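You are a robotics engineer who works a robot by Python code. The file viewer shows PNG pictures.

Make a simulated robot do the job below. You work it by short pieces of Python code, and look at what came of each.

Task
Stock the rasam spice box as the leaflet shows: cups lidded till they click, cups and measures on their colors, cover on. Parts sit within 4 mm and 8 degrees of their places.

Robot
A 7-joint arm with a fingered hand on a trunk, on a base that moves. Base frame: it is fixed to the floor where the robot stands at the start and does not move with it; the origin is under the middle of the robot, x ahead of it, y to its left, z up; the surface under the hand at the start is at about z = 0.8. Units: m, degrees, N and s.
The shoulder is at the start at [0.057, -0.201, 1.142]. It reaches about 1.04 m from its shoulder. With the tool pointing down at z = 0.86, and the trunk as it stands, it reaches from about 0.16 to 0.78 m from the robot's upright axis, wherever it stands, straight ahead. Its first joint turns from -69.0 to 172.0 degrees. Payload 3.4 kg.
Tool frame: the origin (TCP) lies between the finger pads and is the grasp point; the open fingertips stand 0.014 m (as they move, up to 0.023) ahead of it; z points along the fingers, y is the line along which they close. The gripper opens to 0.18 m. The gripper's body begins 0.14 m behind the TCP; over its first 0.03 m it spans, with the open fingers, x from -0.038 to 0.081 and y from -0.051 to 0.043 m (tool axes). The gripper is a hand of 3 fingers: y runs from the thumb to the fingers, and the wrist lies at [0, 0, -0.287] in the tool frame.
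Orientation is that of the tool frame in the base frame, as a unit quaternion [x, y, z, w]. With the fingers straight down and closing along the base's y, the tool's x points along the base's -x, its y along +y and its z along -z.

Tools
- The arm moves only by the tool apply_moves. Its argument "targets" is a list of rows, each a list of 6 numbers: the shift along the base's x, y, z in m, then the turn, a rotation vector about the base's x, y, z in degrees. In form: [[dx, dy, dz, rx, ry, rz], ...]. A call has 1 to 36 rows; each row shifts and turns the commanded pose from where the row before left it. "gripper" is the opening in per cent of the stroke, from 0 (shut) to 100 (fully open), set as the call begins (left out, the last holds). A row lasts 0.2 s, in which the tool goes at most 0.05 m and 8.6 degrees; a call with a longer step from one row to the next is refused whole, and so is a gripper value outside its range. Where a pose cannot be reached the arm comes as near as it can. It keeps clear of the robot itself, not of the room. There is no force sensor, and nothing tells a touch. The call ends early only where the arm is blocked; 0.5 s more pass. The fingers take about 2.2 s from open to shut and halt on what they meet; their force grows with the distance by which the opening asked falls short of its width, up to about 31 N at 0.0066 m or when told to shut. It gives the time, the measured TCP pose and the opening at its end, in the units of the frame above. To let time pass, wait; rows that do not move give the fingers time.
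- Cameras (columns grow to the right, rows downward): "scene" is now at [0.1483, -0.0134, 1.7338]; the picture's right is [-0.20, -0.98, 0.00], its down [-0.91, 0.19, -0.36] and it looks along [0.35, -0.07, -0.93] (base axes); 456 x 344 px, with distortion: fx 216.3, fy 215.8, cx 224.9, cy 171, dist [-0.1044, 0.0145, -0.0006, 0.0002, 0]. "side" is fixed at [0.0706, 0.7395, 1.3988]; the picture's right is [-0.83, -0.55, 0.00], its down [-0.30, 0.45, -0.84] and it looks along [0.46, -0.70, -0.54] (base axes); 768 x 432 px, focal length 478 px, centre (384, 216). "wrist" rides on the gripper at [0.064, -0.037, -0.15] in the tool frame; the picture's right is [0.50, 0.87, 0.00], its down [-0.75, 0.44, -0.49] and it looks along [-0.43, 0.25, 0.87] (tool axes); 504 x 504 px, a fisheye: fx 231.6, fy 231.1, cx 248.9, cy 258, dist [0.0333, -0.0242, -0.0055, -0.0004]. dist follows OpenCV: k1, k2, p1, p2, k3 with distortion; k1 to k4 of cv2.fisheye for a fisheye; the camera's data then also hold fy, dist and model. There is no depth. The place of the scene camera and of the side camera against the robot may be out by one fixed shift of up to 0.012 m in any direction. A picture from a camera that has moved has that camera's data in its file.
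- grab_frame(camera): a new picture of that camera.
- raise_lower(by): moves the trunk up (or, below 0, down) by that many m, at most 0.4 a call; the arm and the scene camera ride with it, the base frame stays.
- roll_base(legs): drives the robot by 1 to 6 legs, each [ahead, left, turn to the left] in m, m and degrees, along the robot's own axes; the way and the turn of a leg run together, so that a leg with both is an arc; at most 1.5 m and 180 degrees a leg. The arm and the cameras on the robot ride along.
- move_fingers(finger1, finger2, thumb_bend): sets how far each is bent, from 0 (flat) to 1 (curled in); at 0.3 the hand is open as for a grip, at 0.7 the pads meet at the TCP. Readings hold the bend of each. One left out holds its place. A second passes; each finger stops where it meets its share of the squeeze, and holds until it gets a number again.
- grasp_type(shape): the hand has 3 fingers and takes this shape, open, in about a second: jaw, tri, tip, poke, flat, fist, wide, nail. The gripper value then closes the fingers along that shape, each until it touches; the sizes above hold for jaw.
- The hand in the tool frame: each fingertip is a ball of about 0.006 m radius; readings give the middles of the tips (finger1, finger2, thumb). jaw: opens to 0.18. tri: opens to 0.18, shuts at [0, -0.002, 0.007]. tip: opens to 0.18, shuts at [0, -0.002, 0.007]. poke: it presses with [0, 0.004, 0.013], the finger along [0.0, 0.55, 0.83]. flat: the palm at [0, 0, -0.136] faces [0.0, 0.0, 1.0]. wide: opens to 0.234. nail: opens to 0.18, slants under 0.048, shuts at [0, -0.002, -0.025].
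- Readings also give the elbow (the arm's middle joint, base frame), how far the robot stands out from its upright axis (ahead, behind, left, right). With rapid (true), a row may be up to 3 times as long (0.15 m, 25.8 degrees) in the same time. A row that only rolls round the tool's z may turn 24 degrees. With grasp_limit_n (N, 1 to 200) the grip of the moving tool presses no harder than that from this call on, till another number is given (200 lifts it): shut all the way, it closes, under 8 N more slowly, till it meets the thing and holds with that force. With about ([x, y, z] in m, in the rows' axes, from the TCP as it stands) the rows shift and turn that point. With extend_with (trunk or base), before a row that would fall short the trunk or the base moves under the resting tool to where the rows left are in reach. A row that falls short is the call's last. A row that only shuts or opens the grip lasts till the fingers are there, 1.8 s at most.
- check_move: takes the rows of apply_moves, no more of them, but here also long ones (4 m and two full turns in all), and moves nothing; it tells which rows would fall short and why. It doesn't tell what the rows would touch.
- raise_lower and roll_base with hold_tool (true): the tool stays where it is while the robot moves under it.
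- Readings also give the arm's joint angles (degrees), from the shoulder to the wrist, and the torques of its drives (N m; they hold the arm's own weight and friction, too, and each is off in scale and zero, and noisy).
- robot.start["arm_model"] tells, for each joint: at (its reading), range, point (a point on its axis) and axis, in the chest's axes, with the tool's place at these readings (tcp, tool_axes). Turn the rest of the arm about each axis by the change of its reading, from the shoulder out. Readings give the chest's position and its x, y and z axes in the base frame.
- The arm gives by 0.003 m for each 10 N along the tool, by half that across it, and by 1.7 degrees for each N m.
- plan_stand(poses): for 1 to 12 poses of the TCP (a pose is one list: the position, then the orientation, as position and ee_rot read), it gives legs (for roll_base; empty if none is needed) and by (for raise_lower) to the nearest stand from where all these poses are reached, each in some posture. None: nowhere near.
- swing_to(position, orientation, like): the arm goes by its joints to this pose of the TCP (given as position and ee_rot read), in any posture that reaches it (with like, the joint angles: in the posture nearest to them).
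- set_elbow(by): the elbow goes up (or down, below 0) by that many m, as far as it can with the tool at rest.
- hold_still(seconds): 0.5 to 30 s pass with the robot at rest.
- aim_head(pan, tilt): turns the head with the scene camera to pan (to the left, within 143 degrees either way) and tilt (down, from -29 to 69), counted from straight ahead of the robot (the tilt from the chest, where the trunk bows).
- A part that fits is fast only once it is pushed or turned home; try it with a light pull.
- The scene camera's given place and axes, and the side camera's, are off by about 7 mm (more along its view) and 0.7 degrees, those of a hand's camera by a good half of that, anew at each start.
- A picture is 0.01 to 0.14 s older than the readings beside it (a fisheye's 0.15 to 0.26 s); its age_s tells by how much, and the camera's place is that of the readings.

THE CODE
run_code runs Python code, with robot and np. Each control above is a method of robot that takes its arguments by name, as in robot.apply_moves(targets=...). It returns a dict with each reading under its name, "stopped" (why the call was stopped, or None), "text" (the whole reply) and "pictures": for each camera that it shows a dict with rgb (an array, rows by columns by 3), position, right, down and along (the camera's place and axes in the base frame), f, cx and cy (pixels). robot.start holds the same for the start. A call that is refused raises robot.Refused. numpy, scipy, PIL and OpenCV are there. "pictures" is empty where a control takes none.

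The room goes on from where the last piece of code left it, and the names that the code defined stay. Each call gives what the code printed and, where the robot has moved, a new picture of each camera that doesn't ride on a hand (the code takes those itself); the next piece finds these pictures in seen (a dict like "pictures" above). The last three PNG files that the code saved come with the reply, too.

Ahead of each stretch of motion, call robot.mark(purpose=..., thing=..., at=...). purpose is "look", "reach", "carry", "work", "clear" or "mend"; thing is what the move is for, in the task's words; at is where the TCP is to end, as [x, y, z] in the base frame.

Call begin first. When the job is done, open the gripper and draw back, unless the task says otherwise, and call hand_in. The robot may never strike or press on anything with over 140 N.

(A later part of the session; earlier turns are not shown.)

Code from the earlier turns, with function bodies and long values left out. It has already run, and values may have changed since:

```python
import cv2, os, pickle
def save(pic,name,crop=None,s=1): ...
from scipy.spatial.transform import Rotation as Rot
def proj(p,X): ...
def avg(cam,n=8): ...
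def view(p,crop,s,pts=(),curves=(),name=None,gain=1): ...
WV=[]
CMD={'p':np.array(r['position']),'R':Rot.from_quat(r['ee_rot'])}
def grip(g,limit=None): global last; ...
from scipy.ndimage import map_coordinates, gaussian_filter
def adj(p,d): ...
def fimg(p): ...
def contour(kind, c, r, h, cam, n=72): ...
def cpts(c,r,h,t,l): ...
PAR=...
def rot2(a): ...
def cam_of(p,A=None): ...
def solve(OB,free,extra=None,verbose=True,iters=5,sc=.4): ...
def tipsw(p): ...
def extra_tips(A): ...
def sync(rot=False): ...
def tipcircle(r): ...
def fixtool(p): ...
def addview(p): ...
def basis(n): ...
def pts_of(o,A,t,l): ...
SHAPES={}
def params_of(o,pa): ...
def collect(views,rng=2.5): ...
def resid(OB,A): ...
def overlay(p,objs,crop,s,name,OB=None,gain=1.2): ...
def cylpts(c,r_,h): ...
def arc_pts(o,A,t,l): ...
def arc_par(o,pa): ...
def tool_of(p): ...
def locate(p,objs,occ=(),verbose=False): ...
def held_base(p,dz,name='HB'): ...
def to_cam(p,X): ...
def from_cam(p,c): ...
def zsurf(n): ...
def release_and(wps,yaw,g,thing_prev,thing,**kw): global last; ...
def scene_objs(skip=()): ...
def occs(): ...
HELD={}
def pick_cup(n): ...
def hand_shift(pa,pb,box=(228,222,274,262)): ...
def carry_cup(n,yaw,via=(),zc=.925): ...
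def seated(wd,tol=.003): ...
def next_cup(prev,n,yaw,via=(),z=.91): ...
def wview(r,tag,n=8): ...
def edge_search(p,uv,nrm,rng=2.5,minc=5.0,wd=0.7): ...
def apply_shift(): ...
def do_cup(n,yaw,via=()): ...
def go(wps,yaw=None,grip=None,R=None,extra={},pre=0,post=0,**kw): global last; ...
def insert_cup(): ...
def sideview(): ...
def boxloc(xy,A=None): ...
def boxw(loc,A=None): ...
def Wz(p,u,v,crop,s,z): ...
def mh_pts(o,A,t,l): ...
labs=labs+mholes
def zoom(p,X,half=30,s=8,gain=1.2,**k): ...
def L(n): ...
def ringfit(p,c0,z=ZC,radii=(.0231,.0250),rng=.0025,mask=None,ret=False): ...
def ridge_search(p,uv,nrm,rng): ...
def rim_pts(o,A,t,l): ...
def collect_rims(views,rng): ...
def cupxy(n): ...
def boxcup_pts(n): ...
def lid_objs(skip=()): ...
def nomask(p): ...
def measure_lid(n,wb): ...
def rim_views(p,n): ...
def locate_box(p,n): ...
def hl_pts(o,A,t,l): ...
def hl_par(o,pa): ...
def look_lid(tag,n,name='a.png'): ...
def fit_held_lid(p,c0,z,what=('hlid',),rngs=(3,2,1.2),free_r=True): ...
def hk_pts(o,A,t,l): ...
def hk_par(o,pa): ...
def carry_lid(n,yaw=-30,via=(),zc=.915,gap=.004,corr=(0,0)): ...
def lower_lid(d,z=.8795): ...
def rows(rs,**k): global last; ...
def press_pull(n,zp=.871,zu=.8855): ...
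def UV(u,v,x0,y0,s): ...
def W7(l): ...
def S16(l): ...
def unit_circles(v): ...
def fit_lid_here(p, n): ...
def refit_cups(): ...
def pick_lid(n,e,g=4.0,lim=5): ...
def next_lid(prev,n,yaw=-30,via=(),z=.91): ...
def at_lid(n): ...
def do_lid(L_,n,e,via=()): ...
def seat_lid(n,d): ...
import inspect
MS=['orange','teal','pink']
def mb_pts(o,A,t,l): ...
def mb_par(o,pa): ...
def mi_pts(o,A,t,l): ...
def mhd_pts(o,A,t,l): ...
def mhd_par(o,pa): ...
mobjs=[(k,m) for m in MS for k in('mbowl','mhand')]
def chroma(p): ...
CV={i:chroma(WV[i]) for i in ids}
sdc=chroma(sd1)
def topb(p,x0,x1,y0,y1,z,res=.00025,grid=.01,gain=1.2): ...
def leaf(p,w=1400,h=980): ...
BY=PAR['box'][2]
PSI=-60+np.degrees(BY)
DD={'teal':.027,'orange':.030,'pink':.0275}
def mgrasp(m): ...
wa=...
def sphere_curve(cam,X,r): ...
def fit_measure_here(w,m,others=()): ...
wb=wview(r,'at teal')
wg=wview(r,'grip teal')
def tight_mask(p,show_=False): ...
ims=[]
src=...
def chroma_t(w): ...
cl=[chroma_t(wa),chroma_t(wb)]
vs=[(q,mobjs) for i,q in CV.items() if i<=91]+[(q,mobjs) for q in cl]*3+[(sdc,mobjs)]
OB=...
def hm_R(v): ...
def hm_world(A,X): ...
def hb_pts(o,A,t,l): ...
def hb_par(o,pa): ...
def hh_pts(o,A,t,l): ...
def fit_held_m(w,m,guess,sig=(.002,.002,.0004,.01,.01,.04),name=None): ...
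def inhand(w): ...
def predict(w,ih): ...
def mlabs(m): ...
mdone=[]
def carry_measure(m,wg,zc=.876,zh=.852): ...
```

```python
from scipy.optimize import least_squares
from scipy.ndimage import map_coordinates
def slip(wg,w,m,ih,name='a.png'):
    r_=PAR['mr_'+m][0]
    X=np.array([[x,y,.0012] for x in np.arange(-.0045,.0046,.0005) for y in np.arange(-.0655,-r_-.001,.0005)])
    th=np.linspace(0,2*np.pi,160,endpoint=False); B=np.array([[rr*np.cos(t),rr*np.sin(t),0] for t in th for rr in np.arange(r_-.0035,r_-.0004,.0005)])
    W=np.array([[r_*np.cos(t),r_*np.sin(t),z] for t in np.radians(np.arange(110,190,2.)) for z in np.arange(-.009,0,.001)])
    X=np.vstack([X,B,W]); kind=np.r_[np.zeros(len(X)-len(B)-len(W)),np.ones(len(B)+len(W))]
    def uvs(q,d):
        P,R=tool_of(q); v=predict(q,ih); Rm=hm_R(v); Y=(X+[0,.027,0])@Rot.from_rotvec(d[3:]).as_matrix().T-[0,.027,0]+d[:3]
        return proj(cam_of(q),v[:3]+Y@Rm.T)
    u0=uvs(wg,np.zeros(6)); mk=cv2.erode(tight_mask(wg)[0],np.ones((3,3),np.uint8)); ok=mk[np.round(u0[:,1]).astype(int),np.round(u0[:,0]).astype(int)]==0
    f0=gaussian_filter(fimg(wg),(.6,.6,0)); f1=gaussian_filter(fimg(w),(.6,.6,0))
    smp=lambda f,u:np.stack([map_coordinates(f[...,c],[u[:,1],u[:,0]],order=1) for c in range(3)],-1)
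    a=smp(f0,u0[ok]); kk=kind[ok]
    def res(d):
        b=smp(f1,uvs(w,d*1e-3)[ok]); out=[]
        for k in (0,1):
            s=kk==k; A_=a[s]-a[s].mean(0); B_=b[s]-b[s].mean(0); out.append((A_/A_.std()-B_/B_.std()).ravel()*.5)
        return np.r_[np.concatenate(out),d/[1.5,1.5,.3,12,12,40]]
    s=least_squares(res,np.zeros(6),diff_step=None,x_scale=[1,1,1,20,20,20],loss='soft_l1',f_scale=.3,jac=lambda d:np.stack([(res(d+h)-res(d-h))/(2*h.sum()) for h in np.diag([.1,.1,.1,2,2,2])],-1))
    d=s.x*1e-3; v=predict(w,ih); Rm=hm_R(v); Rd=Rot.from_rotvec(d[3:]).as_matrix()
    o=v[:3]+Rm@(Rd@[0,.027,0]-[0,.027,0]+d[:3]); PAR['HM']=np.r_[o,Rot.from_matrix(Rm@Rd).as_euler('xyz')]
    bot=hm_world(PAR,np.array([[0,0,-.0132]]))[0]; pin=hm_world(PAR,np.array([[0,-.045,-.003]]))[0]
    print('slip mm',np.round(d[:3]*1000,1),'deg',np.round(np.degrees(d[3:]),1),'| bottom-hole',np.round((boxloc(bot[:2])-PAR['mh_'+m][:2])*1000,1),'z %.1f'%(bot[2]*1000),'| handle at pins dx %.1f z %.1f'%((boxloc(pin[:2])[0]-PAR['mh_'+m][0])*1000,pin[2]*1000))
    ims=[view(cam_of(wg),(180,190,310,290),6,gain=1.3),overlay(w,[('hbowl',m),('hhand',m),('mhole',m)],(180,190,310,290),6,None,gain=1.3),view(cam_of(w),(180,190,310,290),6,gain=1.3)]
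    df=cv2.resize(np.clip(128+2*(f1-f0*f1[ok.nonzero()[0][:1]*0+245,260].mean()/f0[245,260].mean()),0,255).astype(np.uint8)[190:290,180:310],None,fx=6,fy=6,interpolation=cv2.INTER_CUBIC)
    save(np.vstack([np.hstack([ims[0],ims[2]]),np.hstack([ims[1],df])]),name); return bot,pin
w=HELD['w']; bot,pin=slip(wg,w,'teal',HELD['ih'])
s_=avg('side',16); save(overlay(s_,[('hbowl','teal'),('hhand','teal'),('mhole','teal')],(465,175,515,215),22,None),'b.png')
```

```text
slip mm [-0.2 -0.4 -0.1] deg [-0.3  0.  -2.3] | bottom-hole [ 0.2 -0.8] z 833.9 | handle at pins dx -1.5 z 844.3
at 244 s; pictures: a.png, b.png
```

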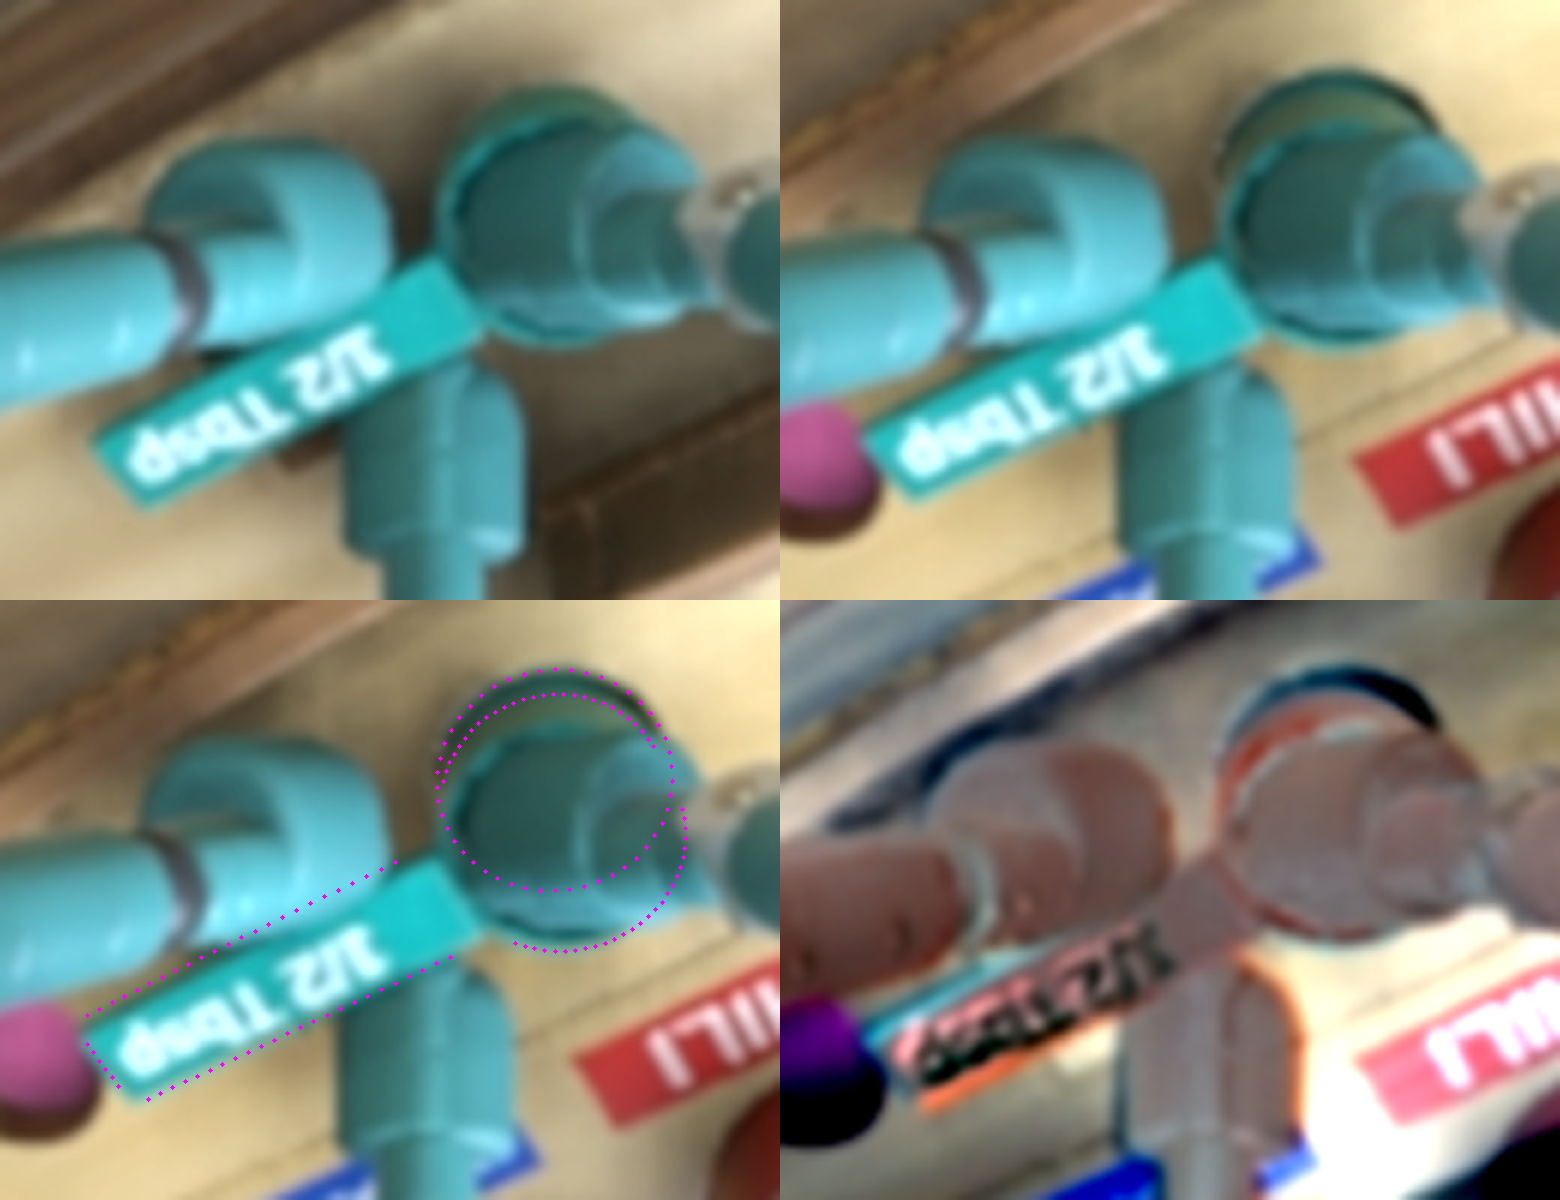

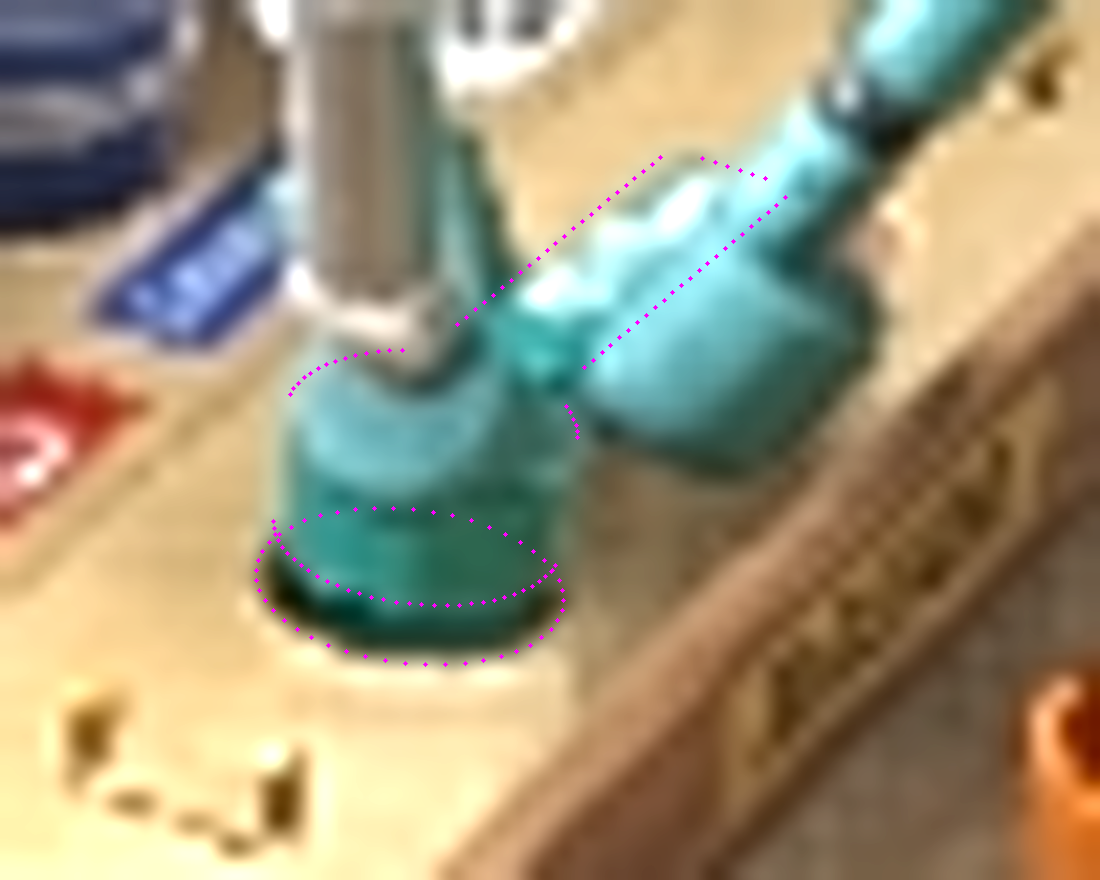

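```python
def lower_m(m,zbot,tag,gain=1.):
    w=HELD['w']; v=PAR['HM']; P=tool_of(w)[0]; bot=hm_world(PAR,np.array([[0,0,-.0132]]))[0]; pin=hm_world(PAR,np.array([[0,-.045,-.003]]))[0]
    d=boxloc(pin[:2])-boxloc(bot[:2]); dyaw=-np.arctan2(d[0],-d[1]); 
    if abs(dyaw)<.012: dyaw=0
    newbot=P[:2]+rot2(dyaw)@(bot[:2]-P[:2]); sh=(boxw(PAR['mh_'+m][:2])-newbot)*gain
    print('shift',np.round(sh*1000,1),'dyaw %.1f'%np.degrees(dyaw))
    r=go(CMD['p']+np.r_[sh,zbot-bot[2]],R=Rot.from_euler('z',dyaw)*CMD['R'],vstart=.003,vend=.002,vmax=.003,post=1)
    w=wview(r,m+' '+tag); locate(w,mlabs(m),occs()); HELD['w']=w; print('true-cmd',np.round((tool_of(w)[0]-CMD['p'])*1000,1),r['fingertips'])
    out=slip(HELD['wg'],w,m,HELD['ih']); s_=avg('side',16); u=np.round(proj(cam_of(s_),np.r_[boxw(PAR['mh_'+m][:2]),.835])).astype(int)
    save(overlay(s_,[('hbowl',m),('hhand',m),('mhole',m)],(u[0]-18,u[1]-24,u[0]+32,u[1]+16),22,None),'b.png'); return out
lower_m('teal',.8290,'at mouth')
```

```text
shift [0.5 0.8] dyaw 2.3
t 245.5 pos [0.4018, -0.1809, 0.8488] err mm [-1.6  1.   1.7] yaw -60.2 tilt [-0.1   0.06] w 0.0154 stopped None
   q [93.0, 71.0, -85.3, 115.5, 88.8, -91.3, 15.3] tau [17.75, 1.87, 8.5, 1.35, -0.84, -0.22, -0.25] base [-0.1389, 0.1942, 0.8]
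view [ 0.6  0.9  1.3 -0.3  0.5 -3.1] n 143 med 0.19
true-cmd [-1.4  0.6 -1.3] [[0.0086, 0.0058, 0.006], [-0.011, 0.0079, 0.0071], [-0.0002, -0.012, 0.0054]]
slip mm [-0.4  0.   1.4] deg [ 0.3  0.6 -1.8] | bottom-hole [-1.3  1.5] z 828.1 | handle at pins dx -1.1 z 838.0
at 245 s; pictures: scene, side, a.png, b.png
```

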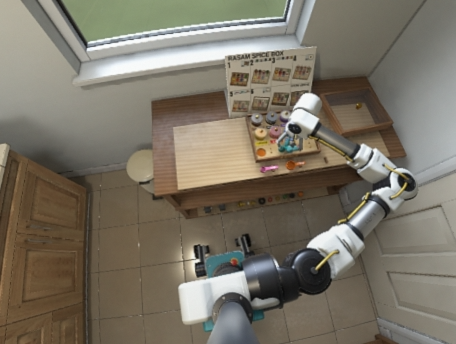

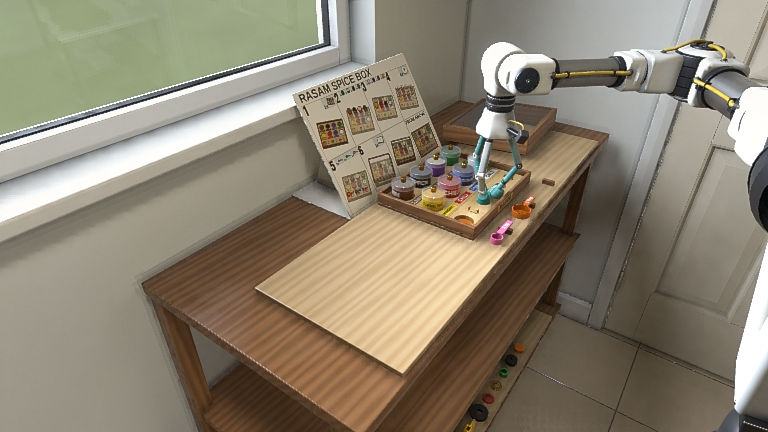

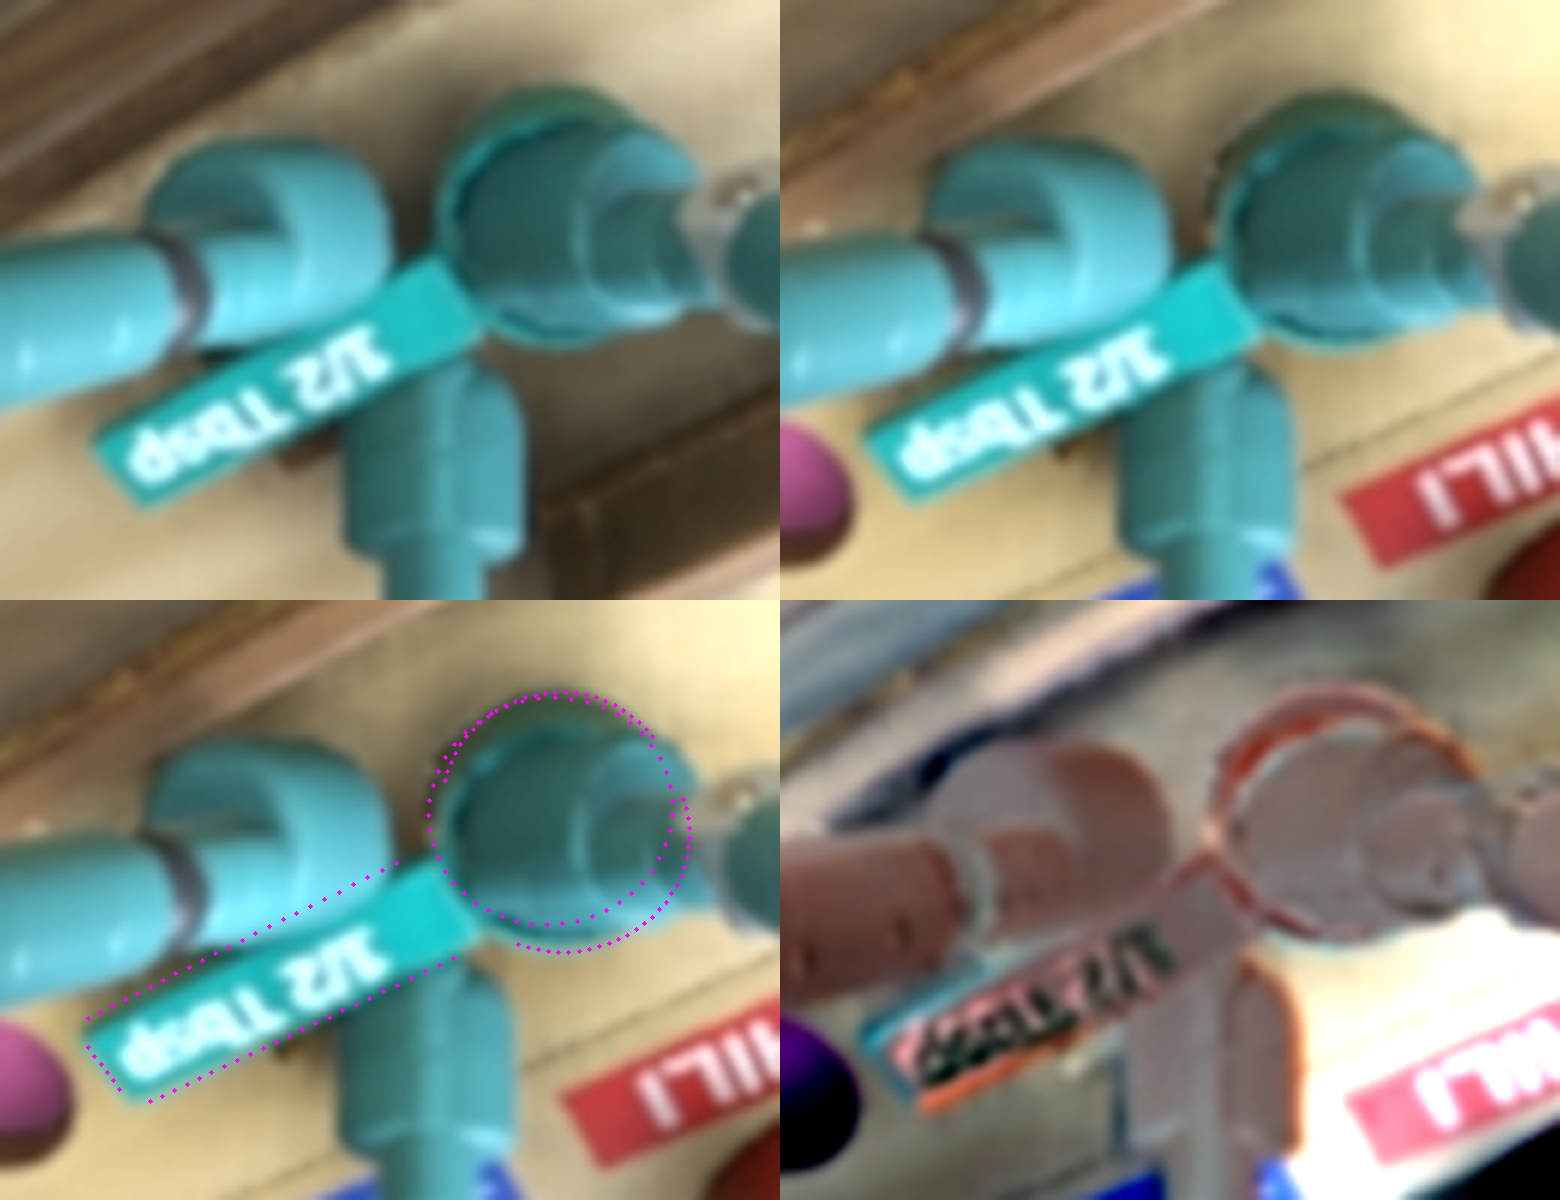

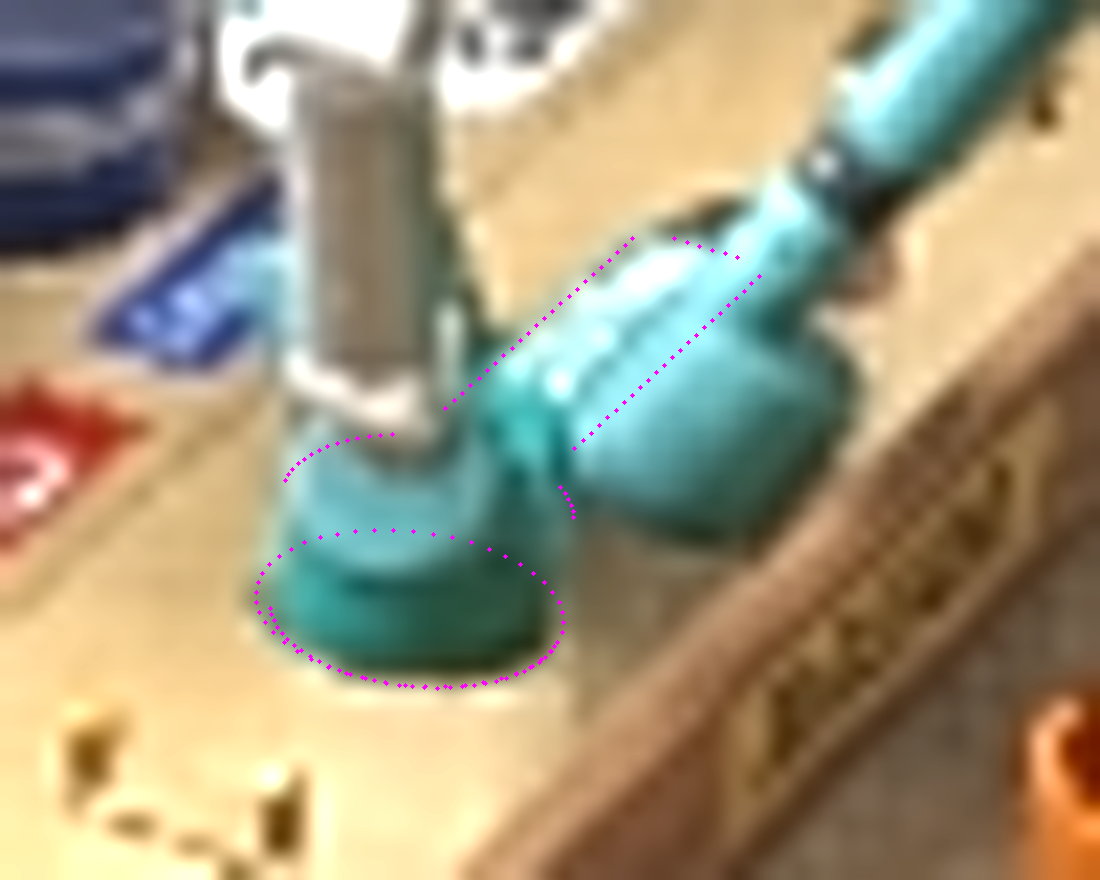

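```python
w0,w1=WV[-2],WV[-1]
slip(wg,w0,'teal',HELD['ih']); ih0=inhand(w0)
slip(w0,w1,'teal',ih0)
print([ (np.round(tool_of(q)[0],4),np.round(q['tp'],4),q['rp']) for q in (w0,w1)])
save(np.hstack([view(cam_of(q),(240,195,305,255),12,gain=1.6) for q in (w0,w1)]),'b.png')
```

```text
slip mm [-0.2 -0.4 -0.1] deg [-0.3  0.  -2.3] | bottom-hole [ 0.2 -0.8] z 833.9 | handle at pins dx -1.5 z 844.3
slip mm [ 0.4 -0.   0. ] deg [-0.2 -0.   0.1] | bottom-hole [-0.3  0.9] z 826.4 | handle at pins dx -0.6 z 836.8
[(array([ 0.4022, -0.183 ,  0.8534]), array([ 0.402 , -0.1823,  0.8521]), array([ 0.4009, -0.1815,  0.8522])), (array([ 0.402 , -0.1813,  0.8458]), array([ 0.4005, -0.1811,  0.8465]), array([ 0.4018, -0.1809,  0.8488]))]
at 245 s; pictures: a.png, b.png
```

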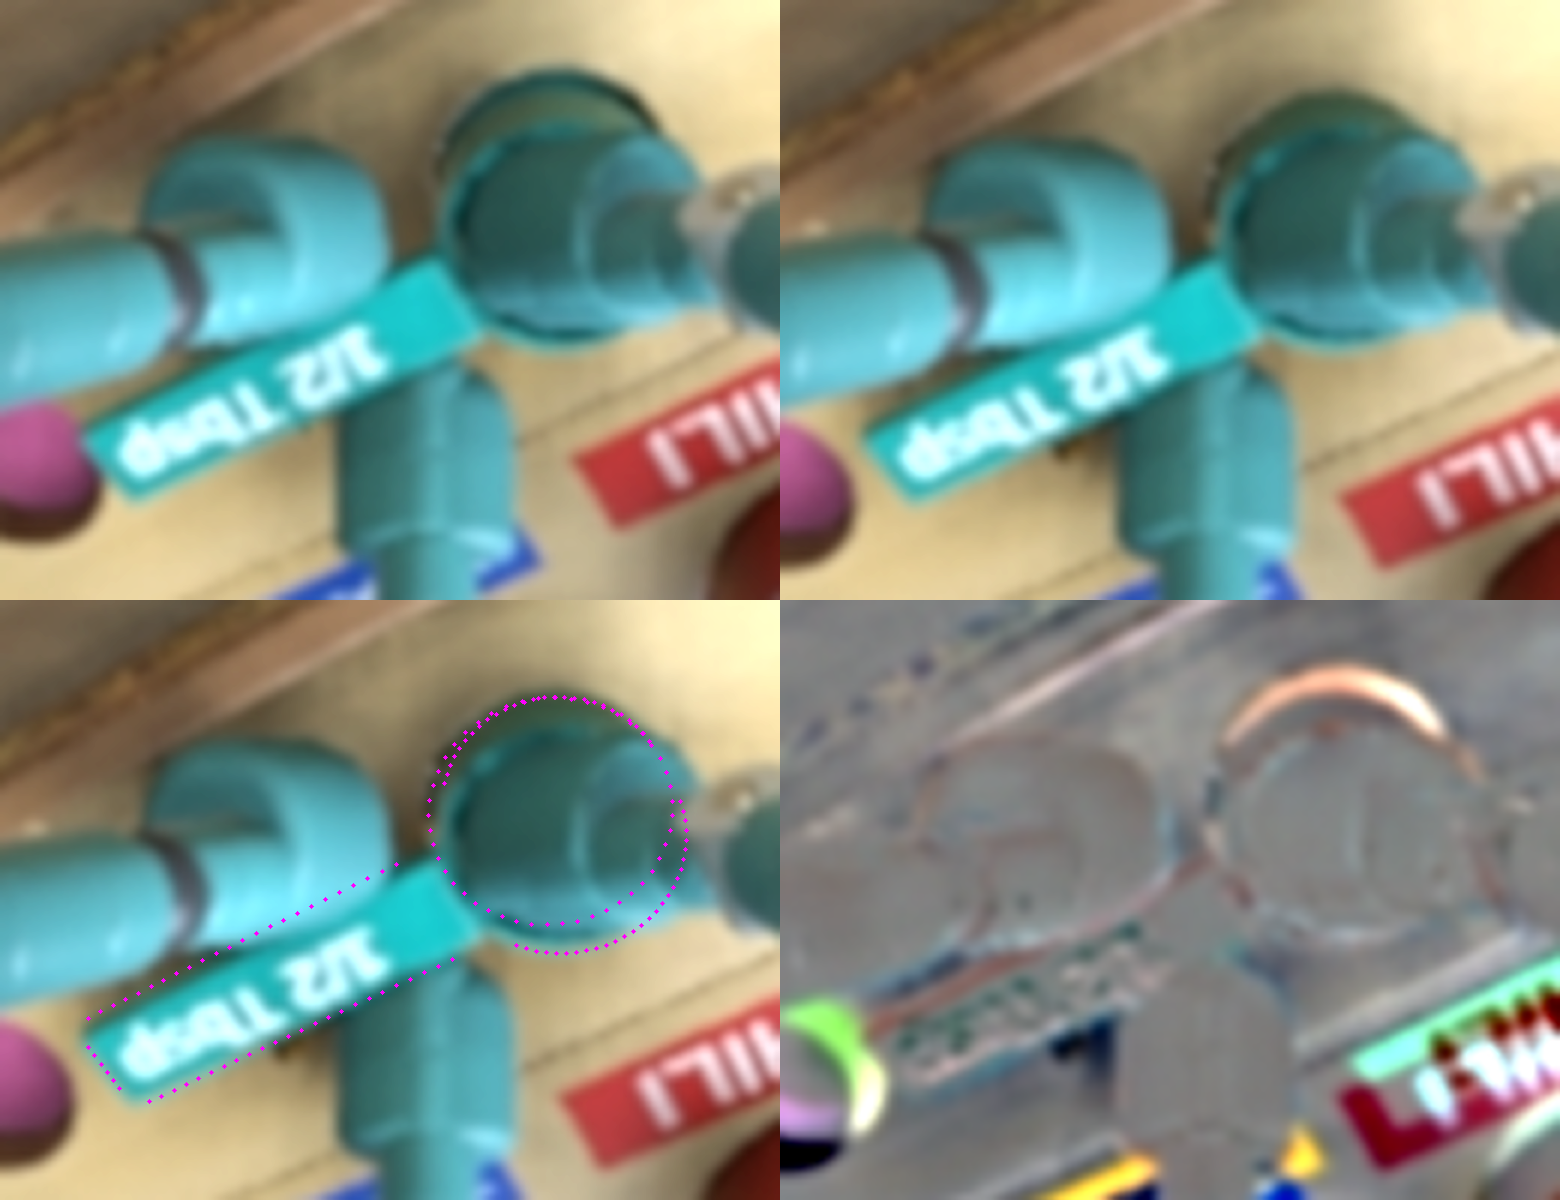

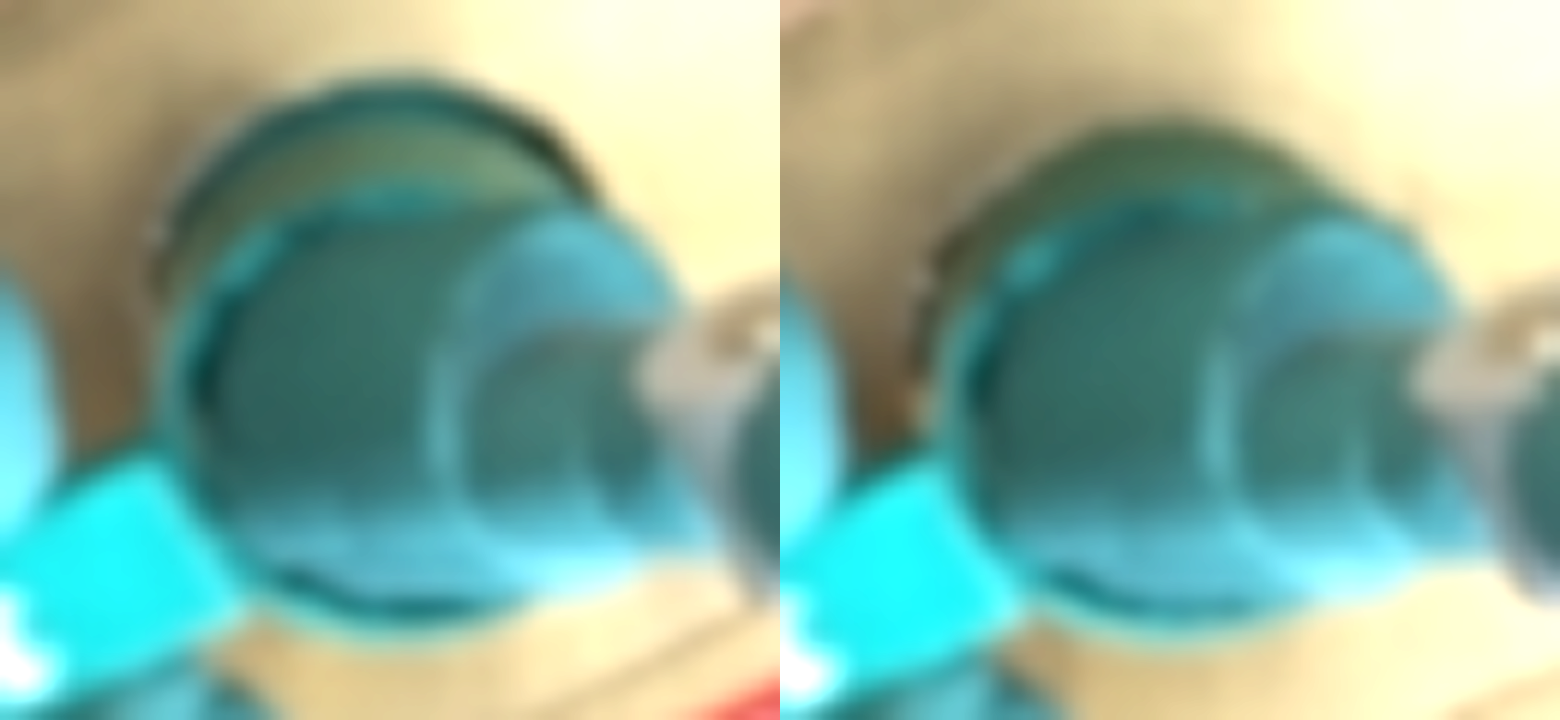

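```python
r=go(CMD['p']+[.0003,-.0006,-.0040],vstart=.002,vend=.002,vmax=.002,post=1)
w2=wview(r,'teal in'); locate(w2,mlabs('teal'),occs()); print('true-cmd',np.round((tool_of(w2)[0]-CMD['p'])*1000,1),tool_of(w2)[0],r['fingertips'])
slip(w0,w2,'teal',ih0); m='teal'
s_=avg('side',16); u=np.round(proj(cam_of(s_),np.r_[boxw(PAR['mh_'+m][:2]),.835])).astype(int)
save(overlay(s_,[('hbowl',m),('hhand',m),('mhole',m)],(u[0]-18,u[1]-24,u[0]+32,u[1]+16),22,None),'b.png')
```

```text
t 246.4 pos [0.4037, -0.1831, 0.843] err mm [ 0.  -0.6 -0.1] yaw -60.2 tilt [-0.1   0.06] w 0.0155 stopped None
   q [92.6, 71.0, -85.5, 115.2, 88.4, -90.9, 15.0] tau [16.5, 2.19, 8.67, 0.88, -0.87, -0.13, -0.24] base [-0.1389, 0.1942, 0.8]
view [ 1.5 -0.5 -0.  -0.6 -0.6  1. ] n 146 med 0.21
true-cmd [-0.4 -0.3 -0. ] [ 0.40326698 -0.18276456  0.84305084] [[0.0102, 0.0062, 0.0059], [-0.011, 0.0079, 0.0071], [0.0002, -0.012, 0.0075]]
slip mm [ 0.4 -0.   0. ] deg [-0.2 -0.  -0. ] | bottom-hole [ 1.1 -0.6] z 823.5 | handle at pins dx 0.8 z 834.1
at 246 s; pictures: scene, side, a.png, b.png
```

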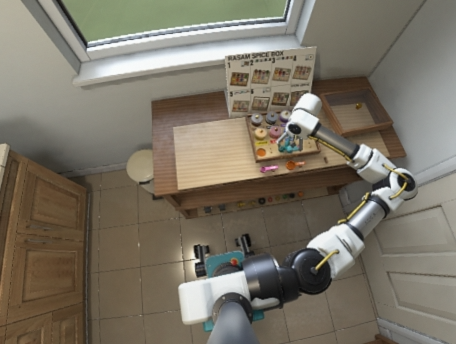

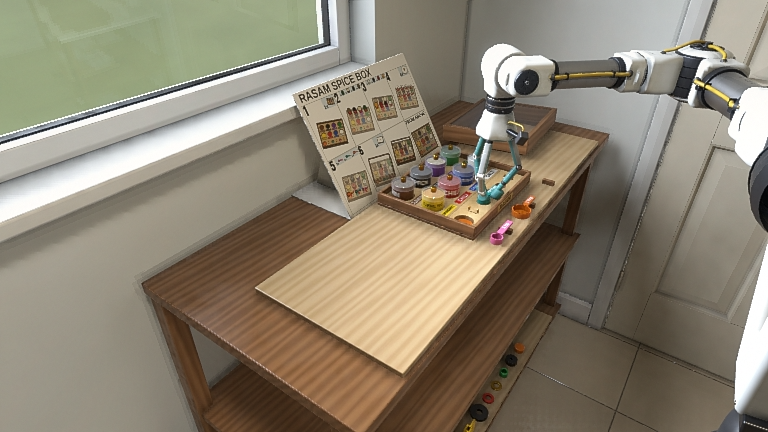

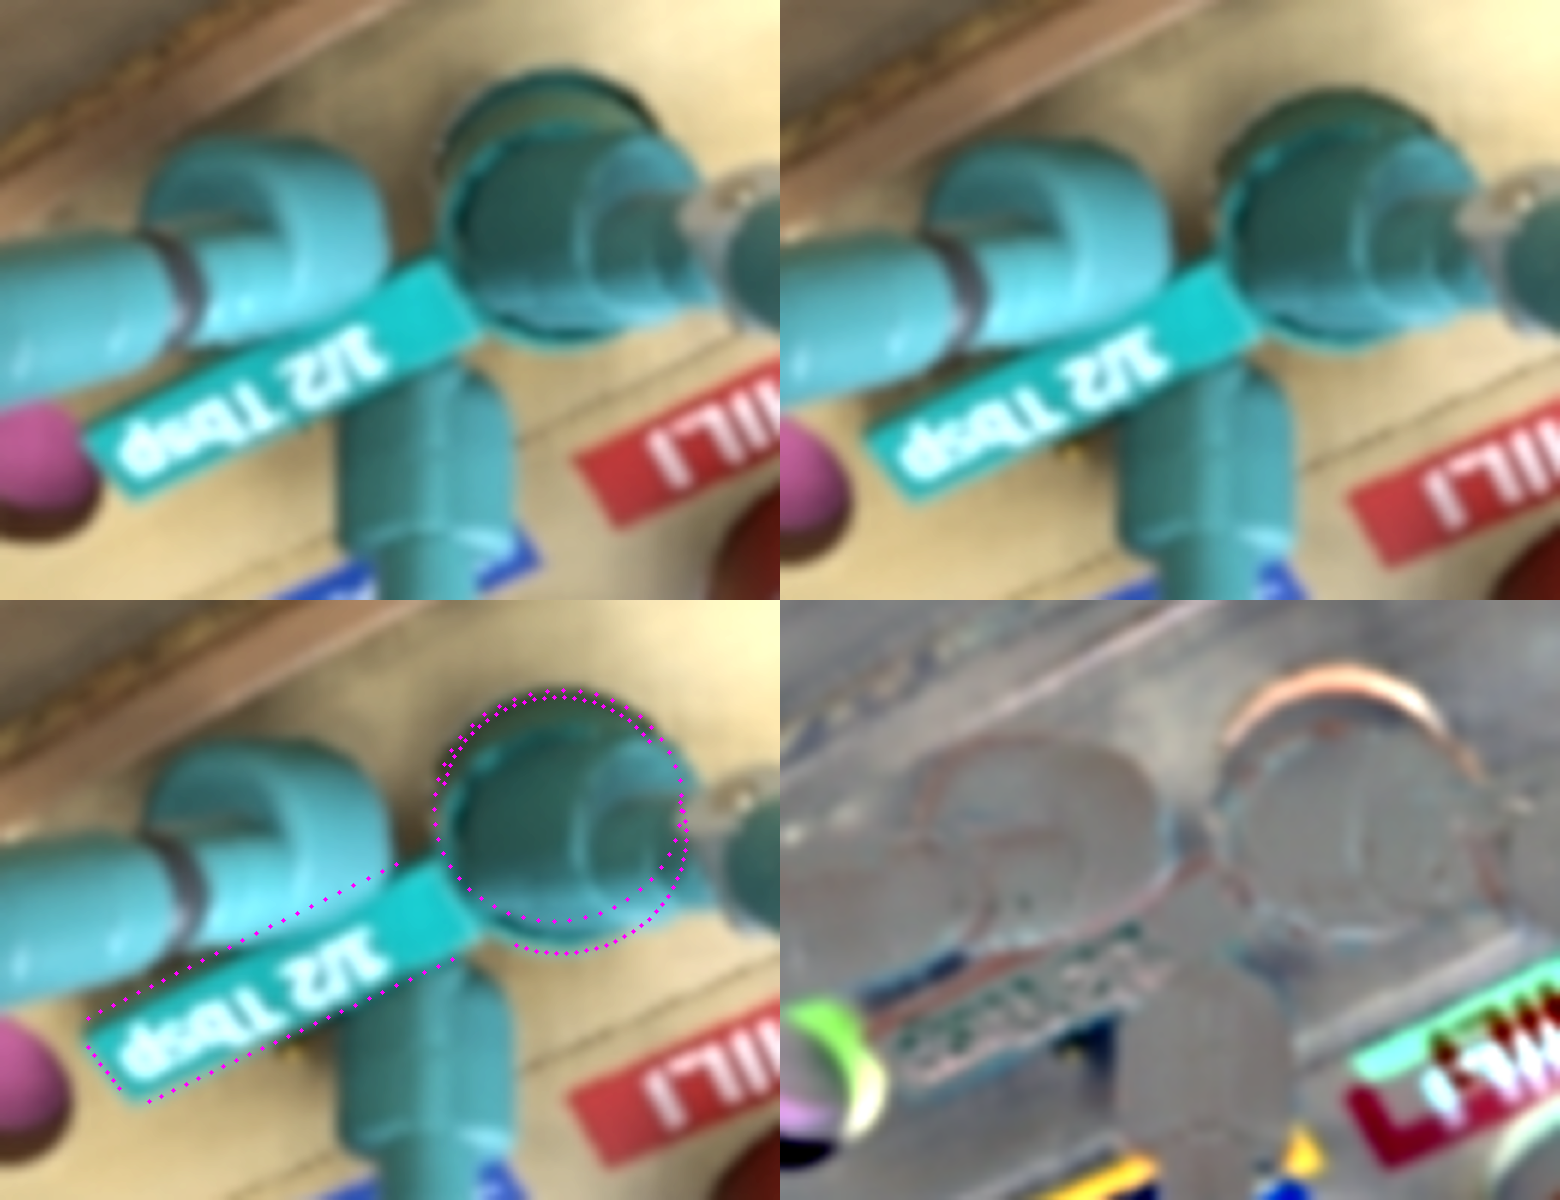

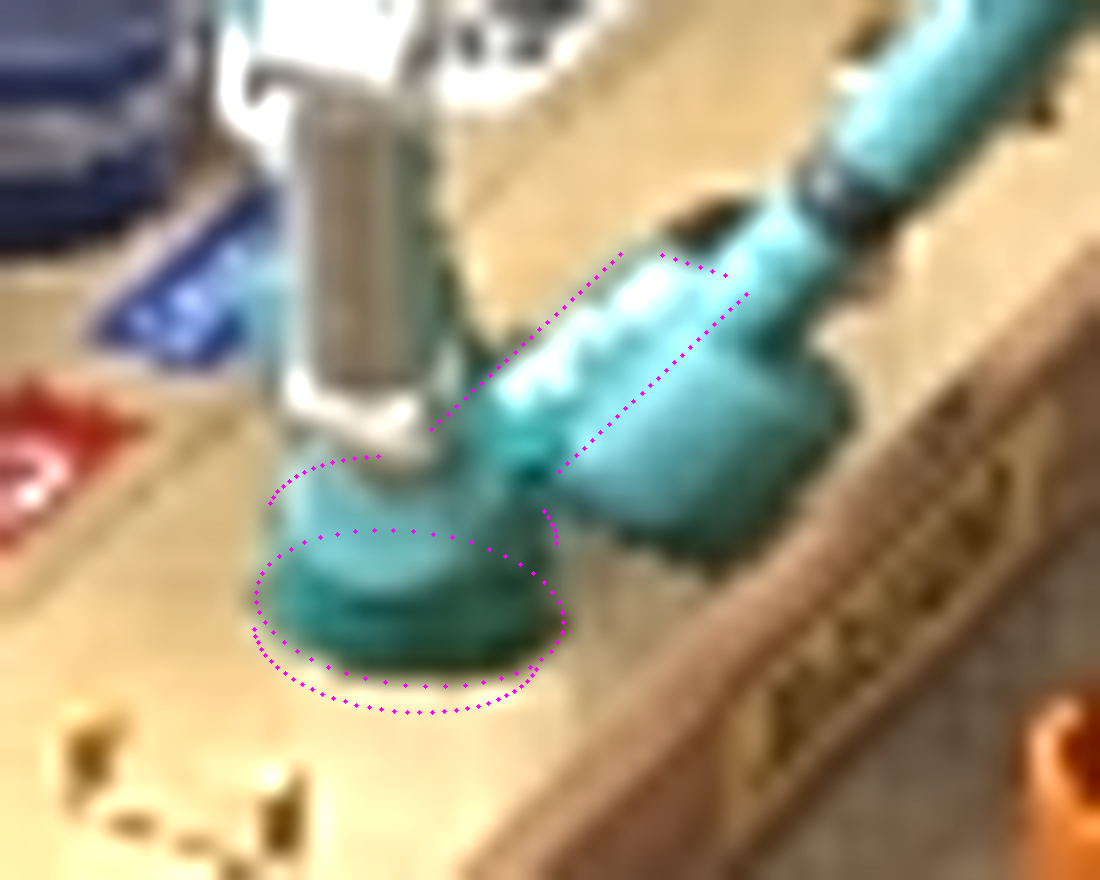

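```python
def let_go(m,dz=-.001):
    rows([[0,0,dz]]); robot.mark(purpose='clear',thing=m+' measure',at=[float(x) for x in CMD['p']+[0,0,.035]]); r=grip(16)
    w=wview(r,m+' let go'); locate(w,mlabs(m),occs()); c=boxw(PAR['mh_'+m][:2])
    PAR['HM']=np.r_[c,.8325,0,0,BY]
    save(np.hstack([view(cam_of(HELD['wl']),(170,190,310,300),5,gain=1.3),overlay(w,[('hbowl',m),('hhand',m)],(170,190,310,300),5,None,gain=1.3)]),'a.png')
    s_=avg('side',16); u=np.round(proj(cam_of(s_),np.r_[c,.835])).astype(int)
    save(overlay(s_,[('hbowl',m),('hhand',m)],(u[0]-18,u[1]-24,u[0]+32,u[1]+16),22,None),'b.png'); return w
HELD['wl']=w2; wl=let_go('teal')
```

```text
t 247.0 pos [0.403, -0.1808, 0.8444] err mm [-0.7  1.7  2.3] yaw -60.2 tilt [-0.1   0.06] w 0.0156 stopped None
   q [92.5, 70.9, -85.5, 115.2, 88.3, -90.8, 15.1] tau [16.3, 1.29, 9.23, 1.34, -0.86, -0.13, -0.24] base [-0.1389, 0.1942, 0.8]
t 248.6 pos [0.4043, -0.1811, 0.8432] err mm [0.6 1.4 1.1] yaw -60.2 tilt [-0.1   0.06] w 0.0259 stopped None
   q [92.5, 70.8, -85.5, 115.1, 88.3, -90.8, 15.1] tau [16.96, 2.29, 8.92, 1.0, -0.79, -0.26, -0.28] base [-0.1389, 0.1942, 0.8]
   tips [[0.0126, 0.007, 0.006], [-0.0131, 0.0071, 0.0062], [-0.0004, -0.0159, 0.0055]]
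view [ 0.  -0.5 -0.2 -0.6  0.8  0.6] n 148 med 0.20
at 249 s; pictures: scene, side, a.png, b.png
```

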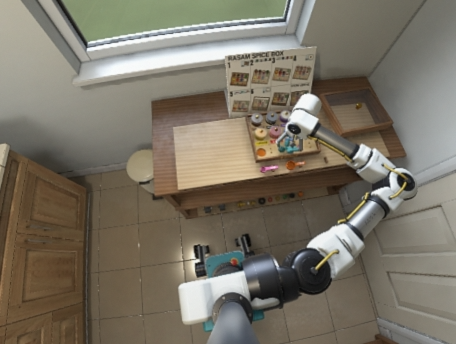

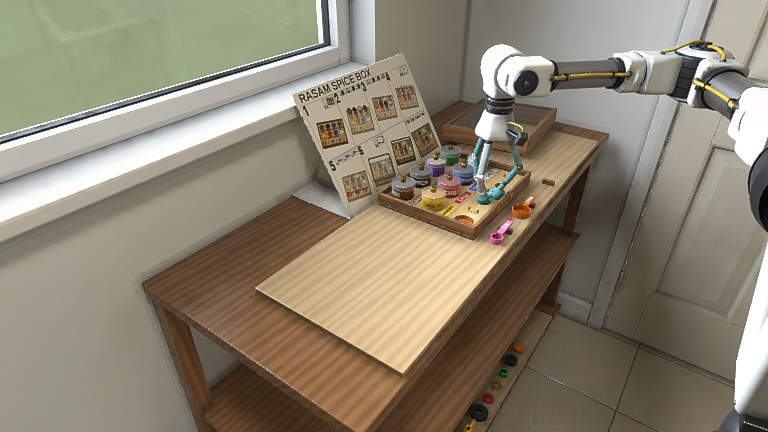

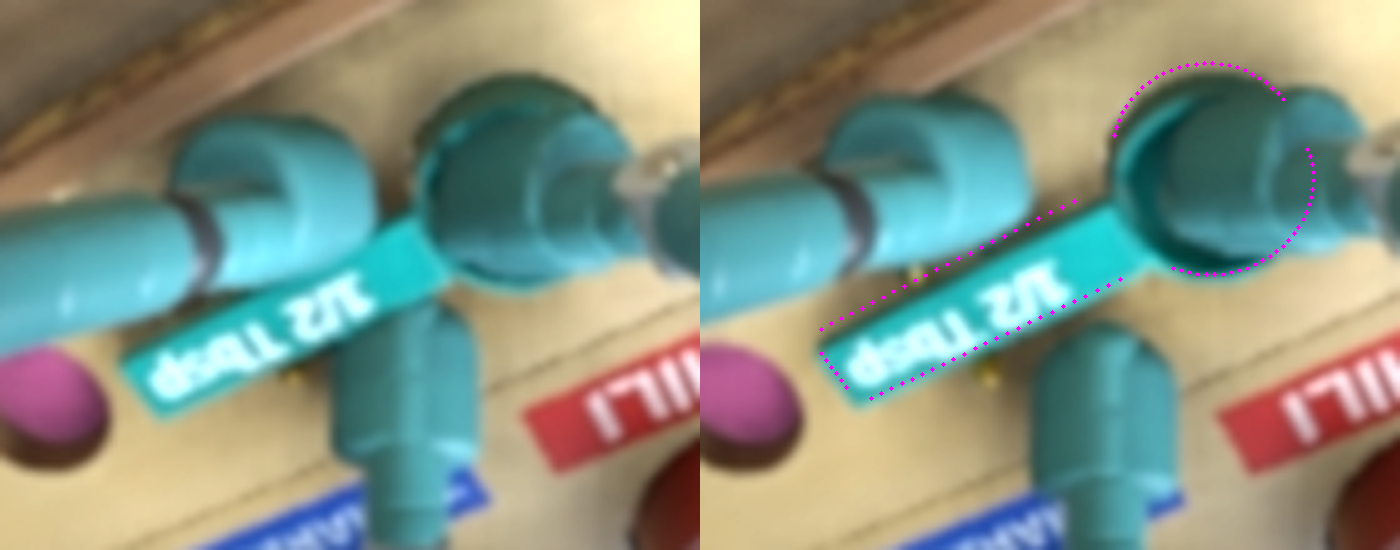

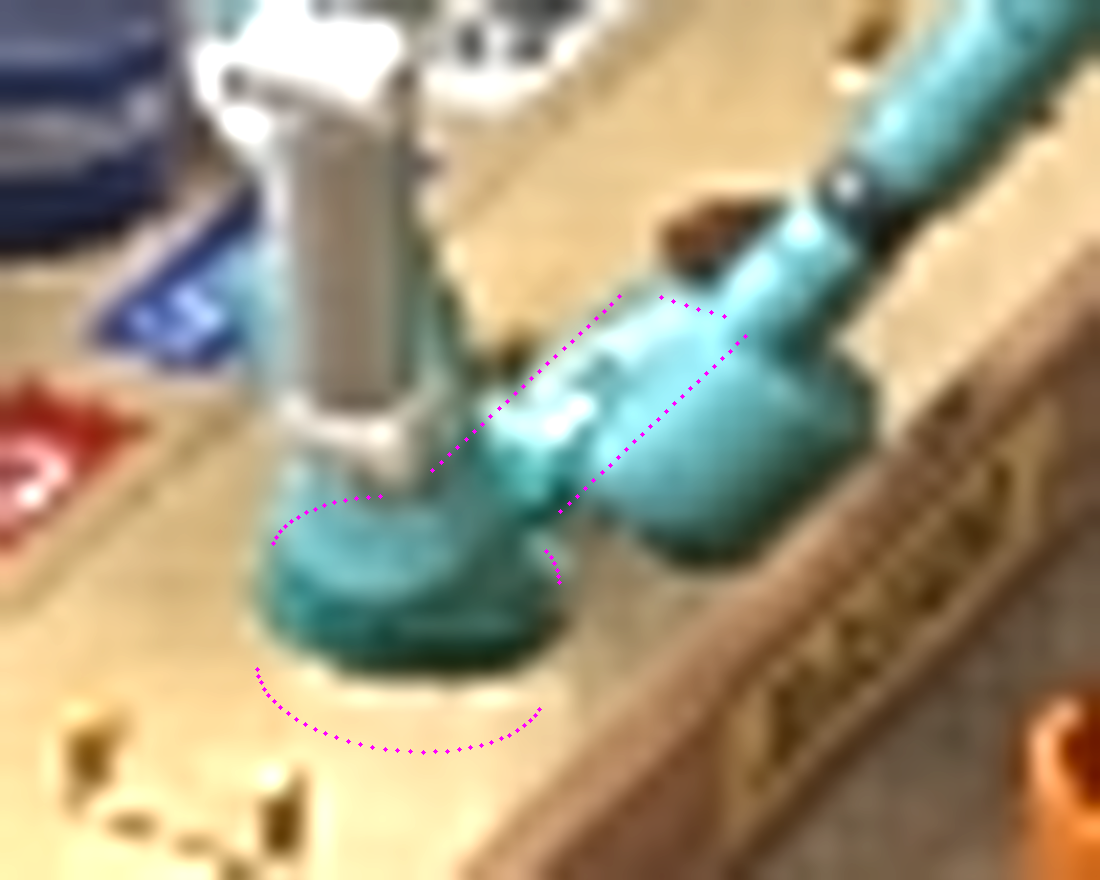

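```python
mdone.append('teal'); DD['orange']=.0305
def to_measure(m,zc=.874):
    p=CMD['p']; PAR['m_'+m][2]=BY; c=mgrasp(m)
    robot.mark(purpose='reach',thing=m+' measure',at=[float(c[0]),float(c[1]),.832])
    r=go([[p[0],p[1],zc],[c[0],c[1],zc],[c[0],c[1],.847]],yaw=PSI,vend=.004,vstart=.007,acc=.009,rot_span=(.2,.75),blend=.016,post=1)
    w=wview(r,'hover '+m); locate(w,mlabs(m)+[('mhole',m)],occs()); w['mask2']=tight_mask(w)[0]; print('true-cmd',np.round((tool_of(w)[0]-CMD['p'])*1000,1),r['fingertips'])
    e=fit_measure_here(w,m); return w,e
wa,e=to_measure('orange')
PAR['HM']=np.r_[boxw(PAR['mh_teal'][:2]),.8325,0,0,BY]; s_=avg('side',16)
overlay(s_,[('hbowl','teal'),('hhand','teal')],(460,175,540,230),14,'b.png'); view(cam_of(wa),(60,60,460,400),3,name='c.png',gain=1.1)
```

```text
t 250.6 pos [0.3179, -0.2067, 0.8494] err mm [-2.5  1.2  2.4] yaw -62.4 tilt [-0.31 -0.08] w 0.028 stopped None
   q [90.7, 83.7, -83.1, 128.4, 89.6, -91.2, 17.7] tau [11.9, 2.86, 8.48, 1.43, -0.94, -0.18, -0.28] base [-0.1389, 0.1942, 0.8]
view [ 1.   0.7 -1.  -0.  -1.1 -1.2] n 111 med 0.11
true-cmd [-0.9  0.9  4. ] [[0.0183, 0.0099, 0.0065], [-0.0183, 0.0098, 0.0069], [0.0, -0.0208, 0.0075]]
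m_orange [ 321.5 -184.6  -38.1] +- [0.2 0.2 3.7]
median |res| 0.322
moved by [ 0.3  0.3 -2.7]
tool-grasp [-1.10e+00  5.00e-01  8.51e+02]
at 251 s; pictures: scene, side, a.png, b.png, c.png
```

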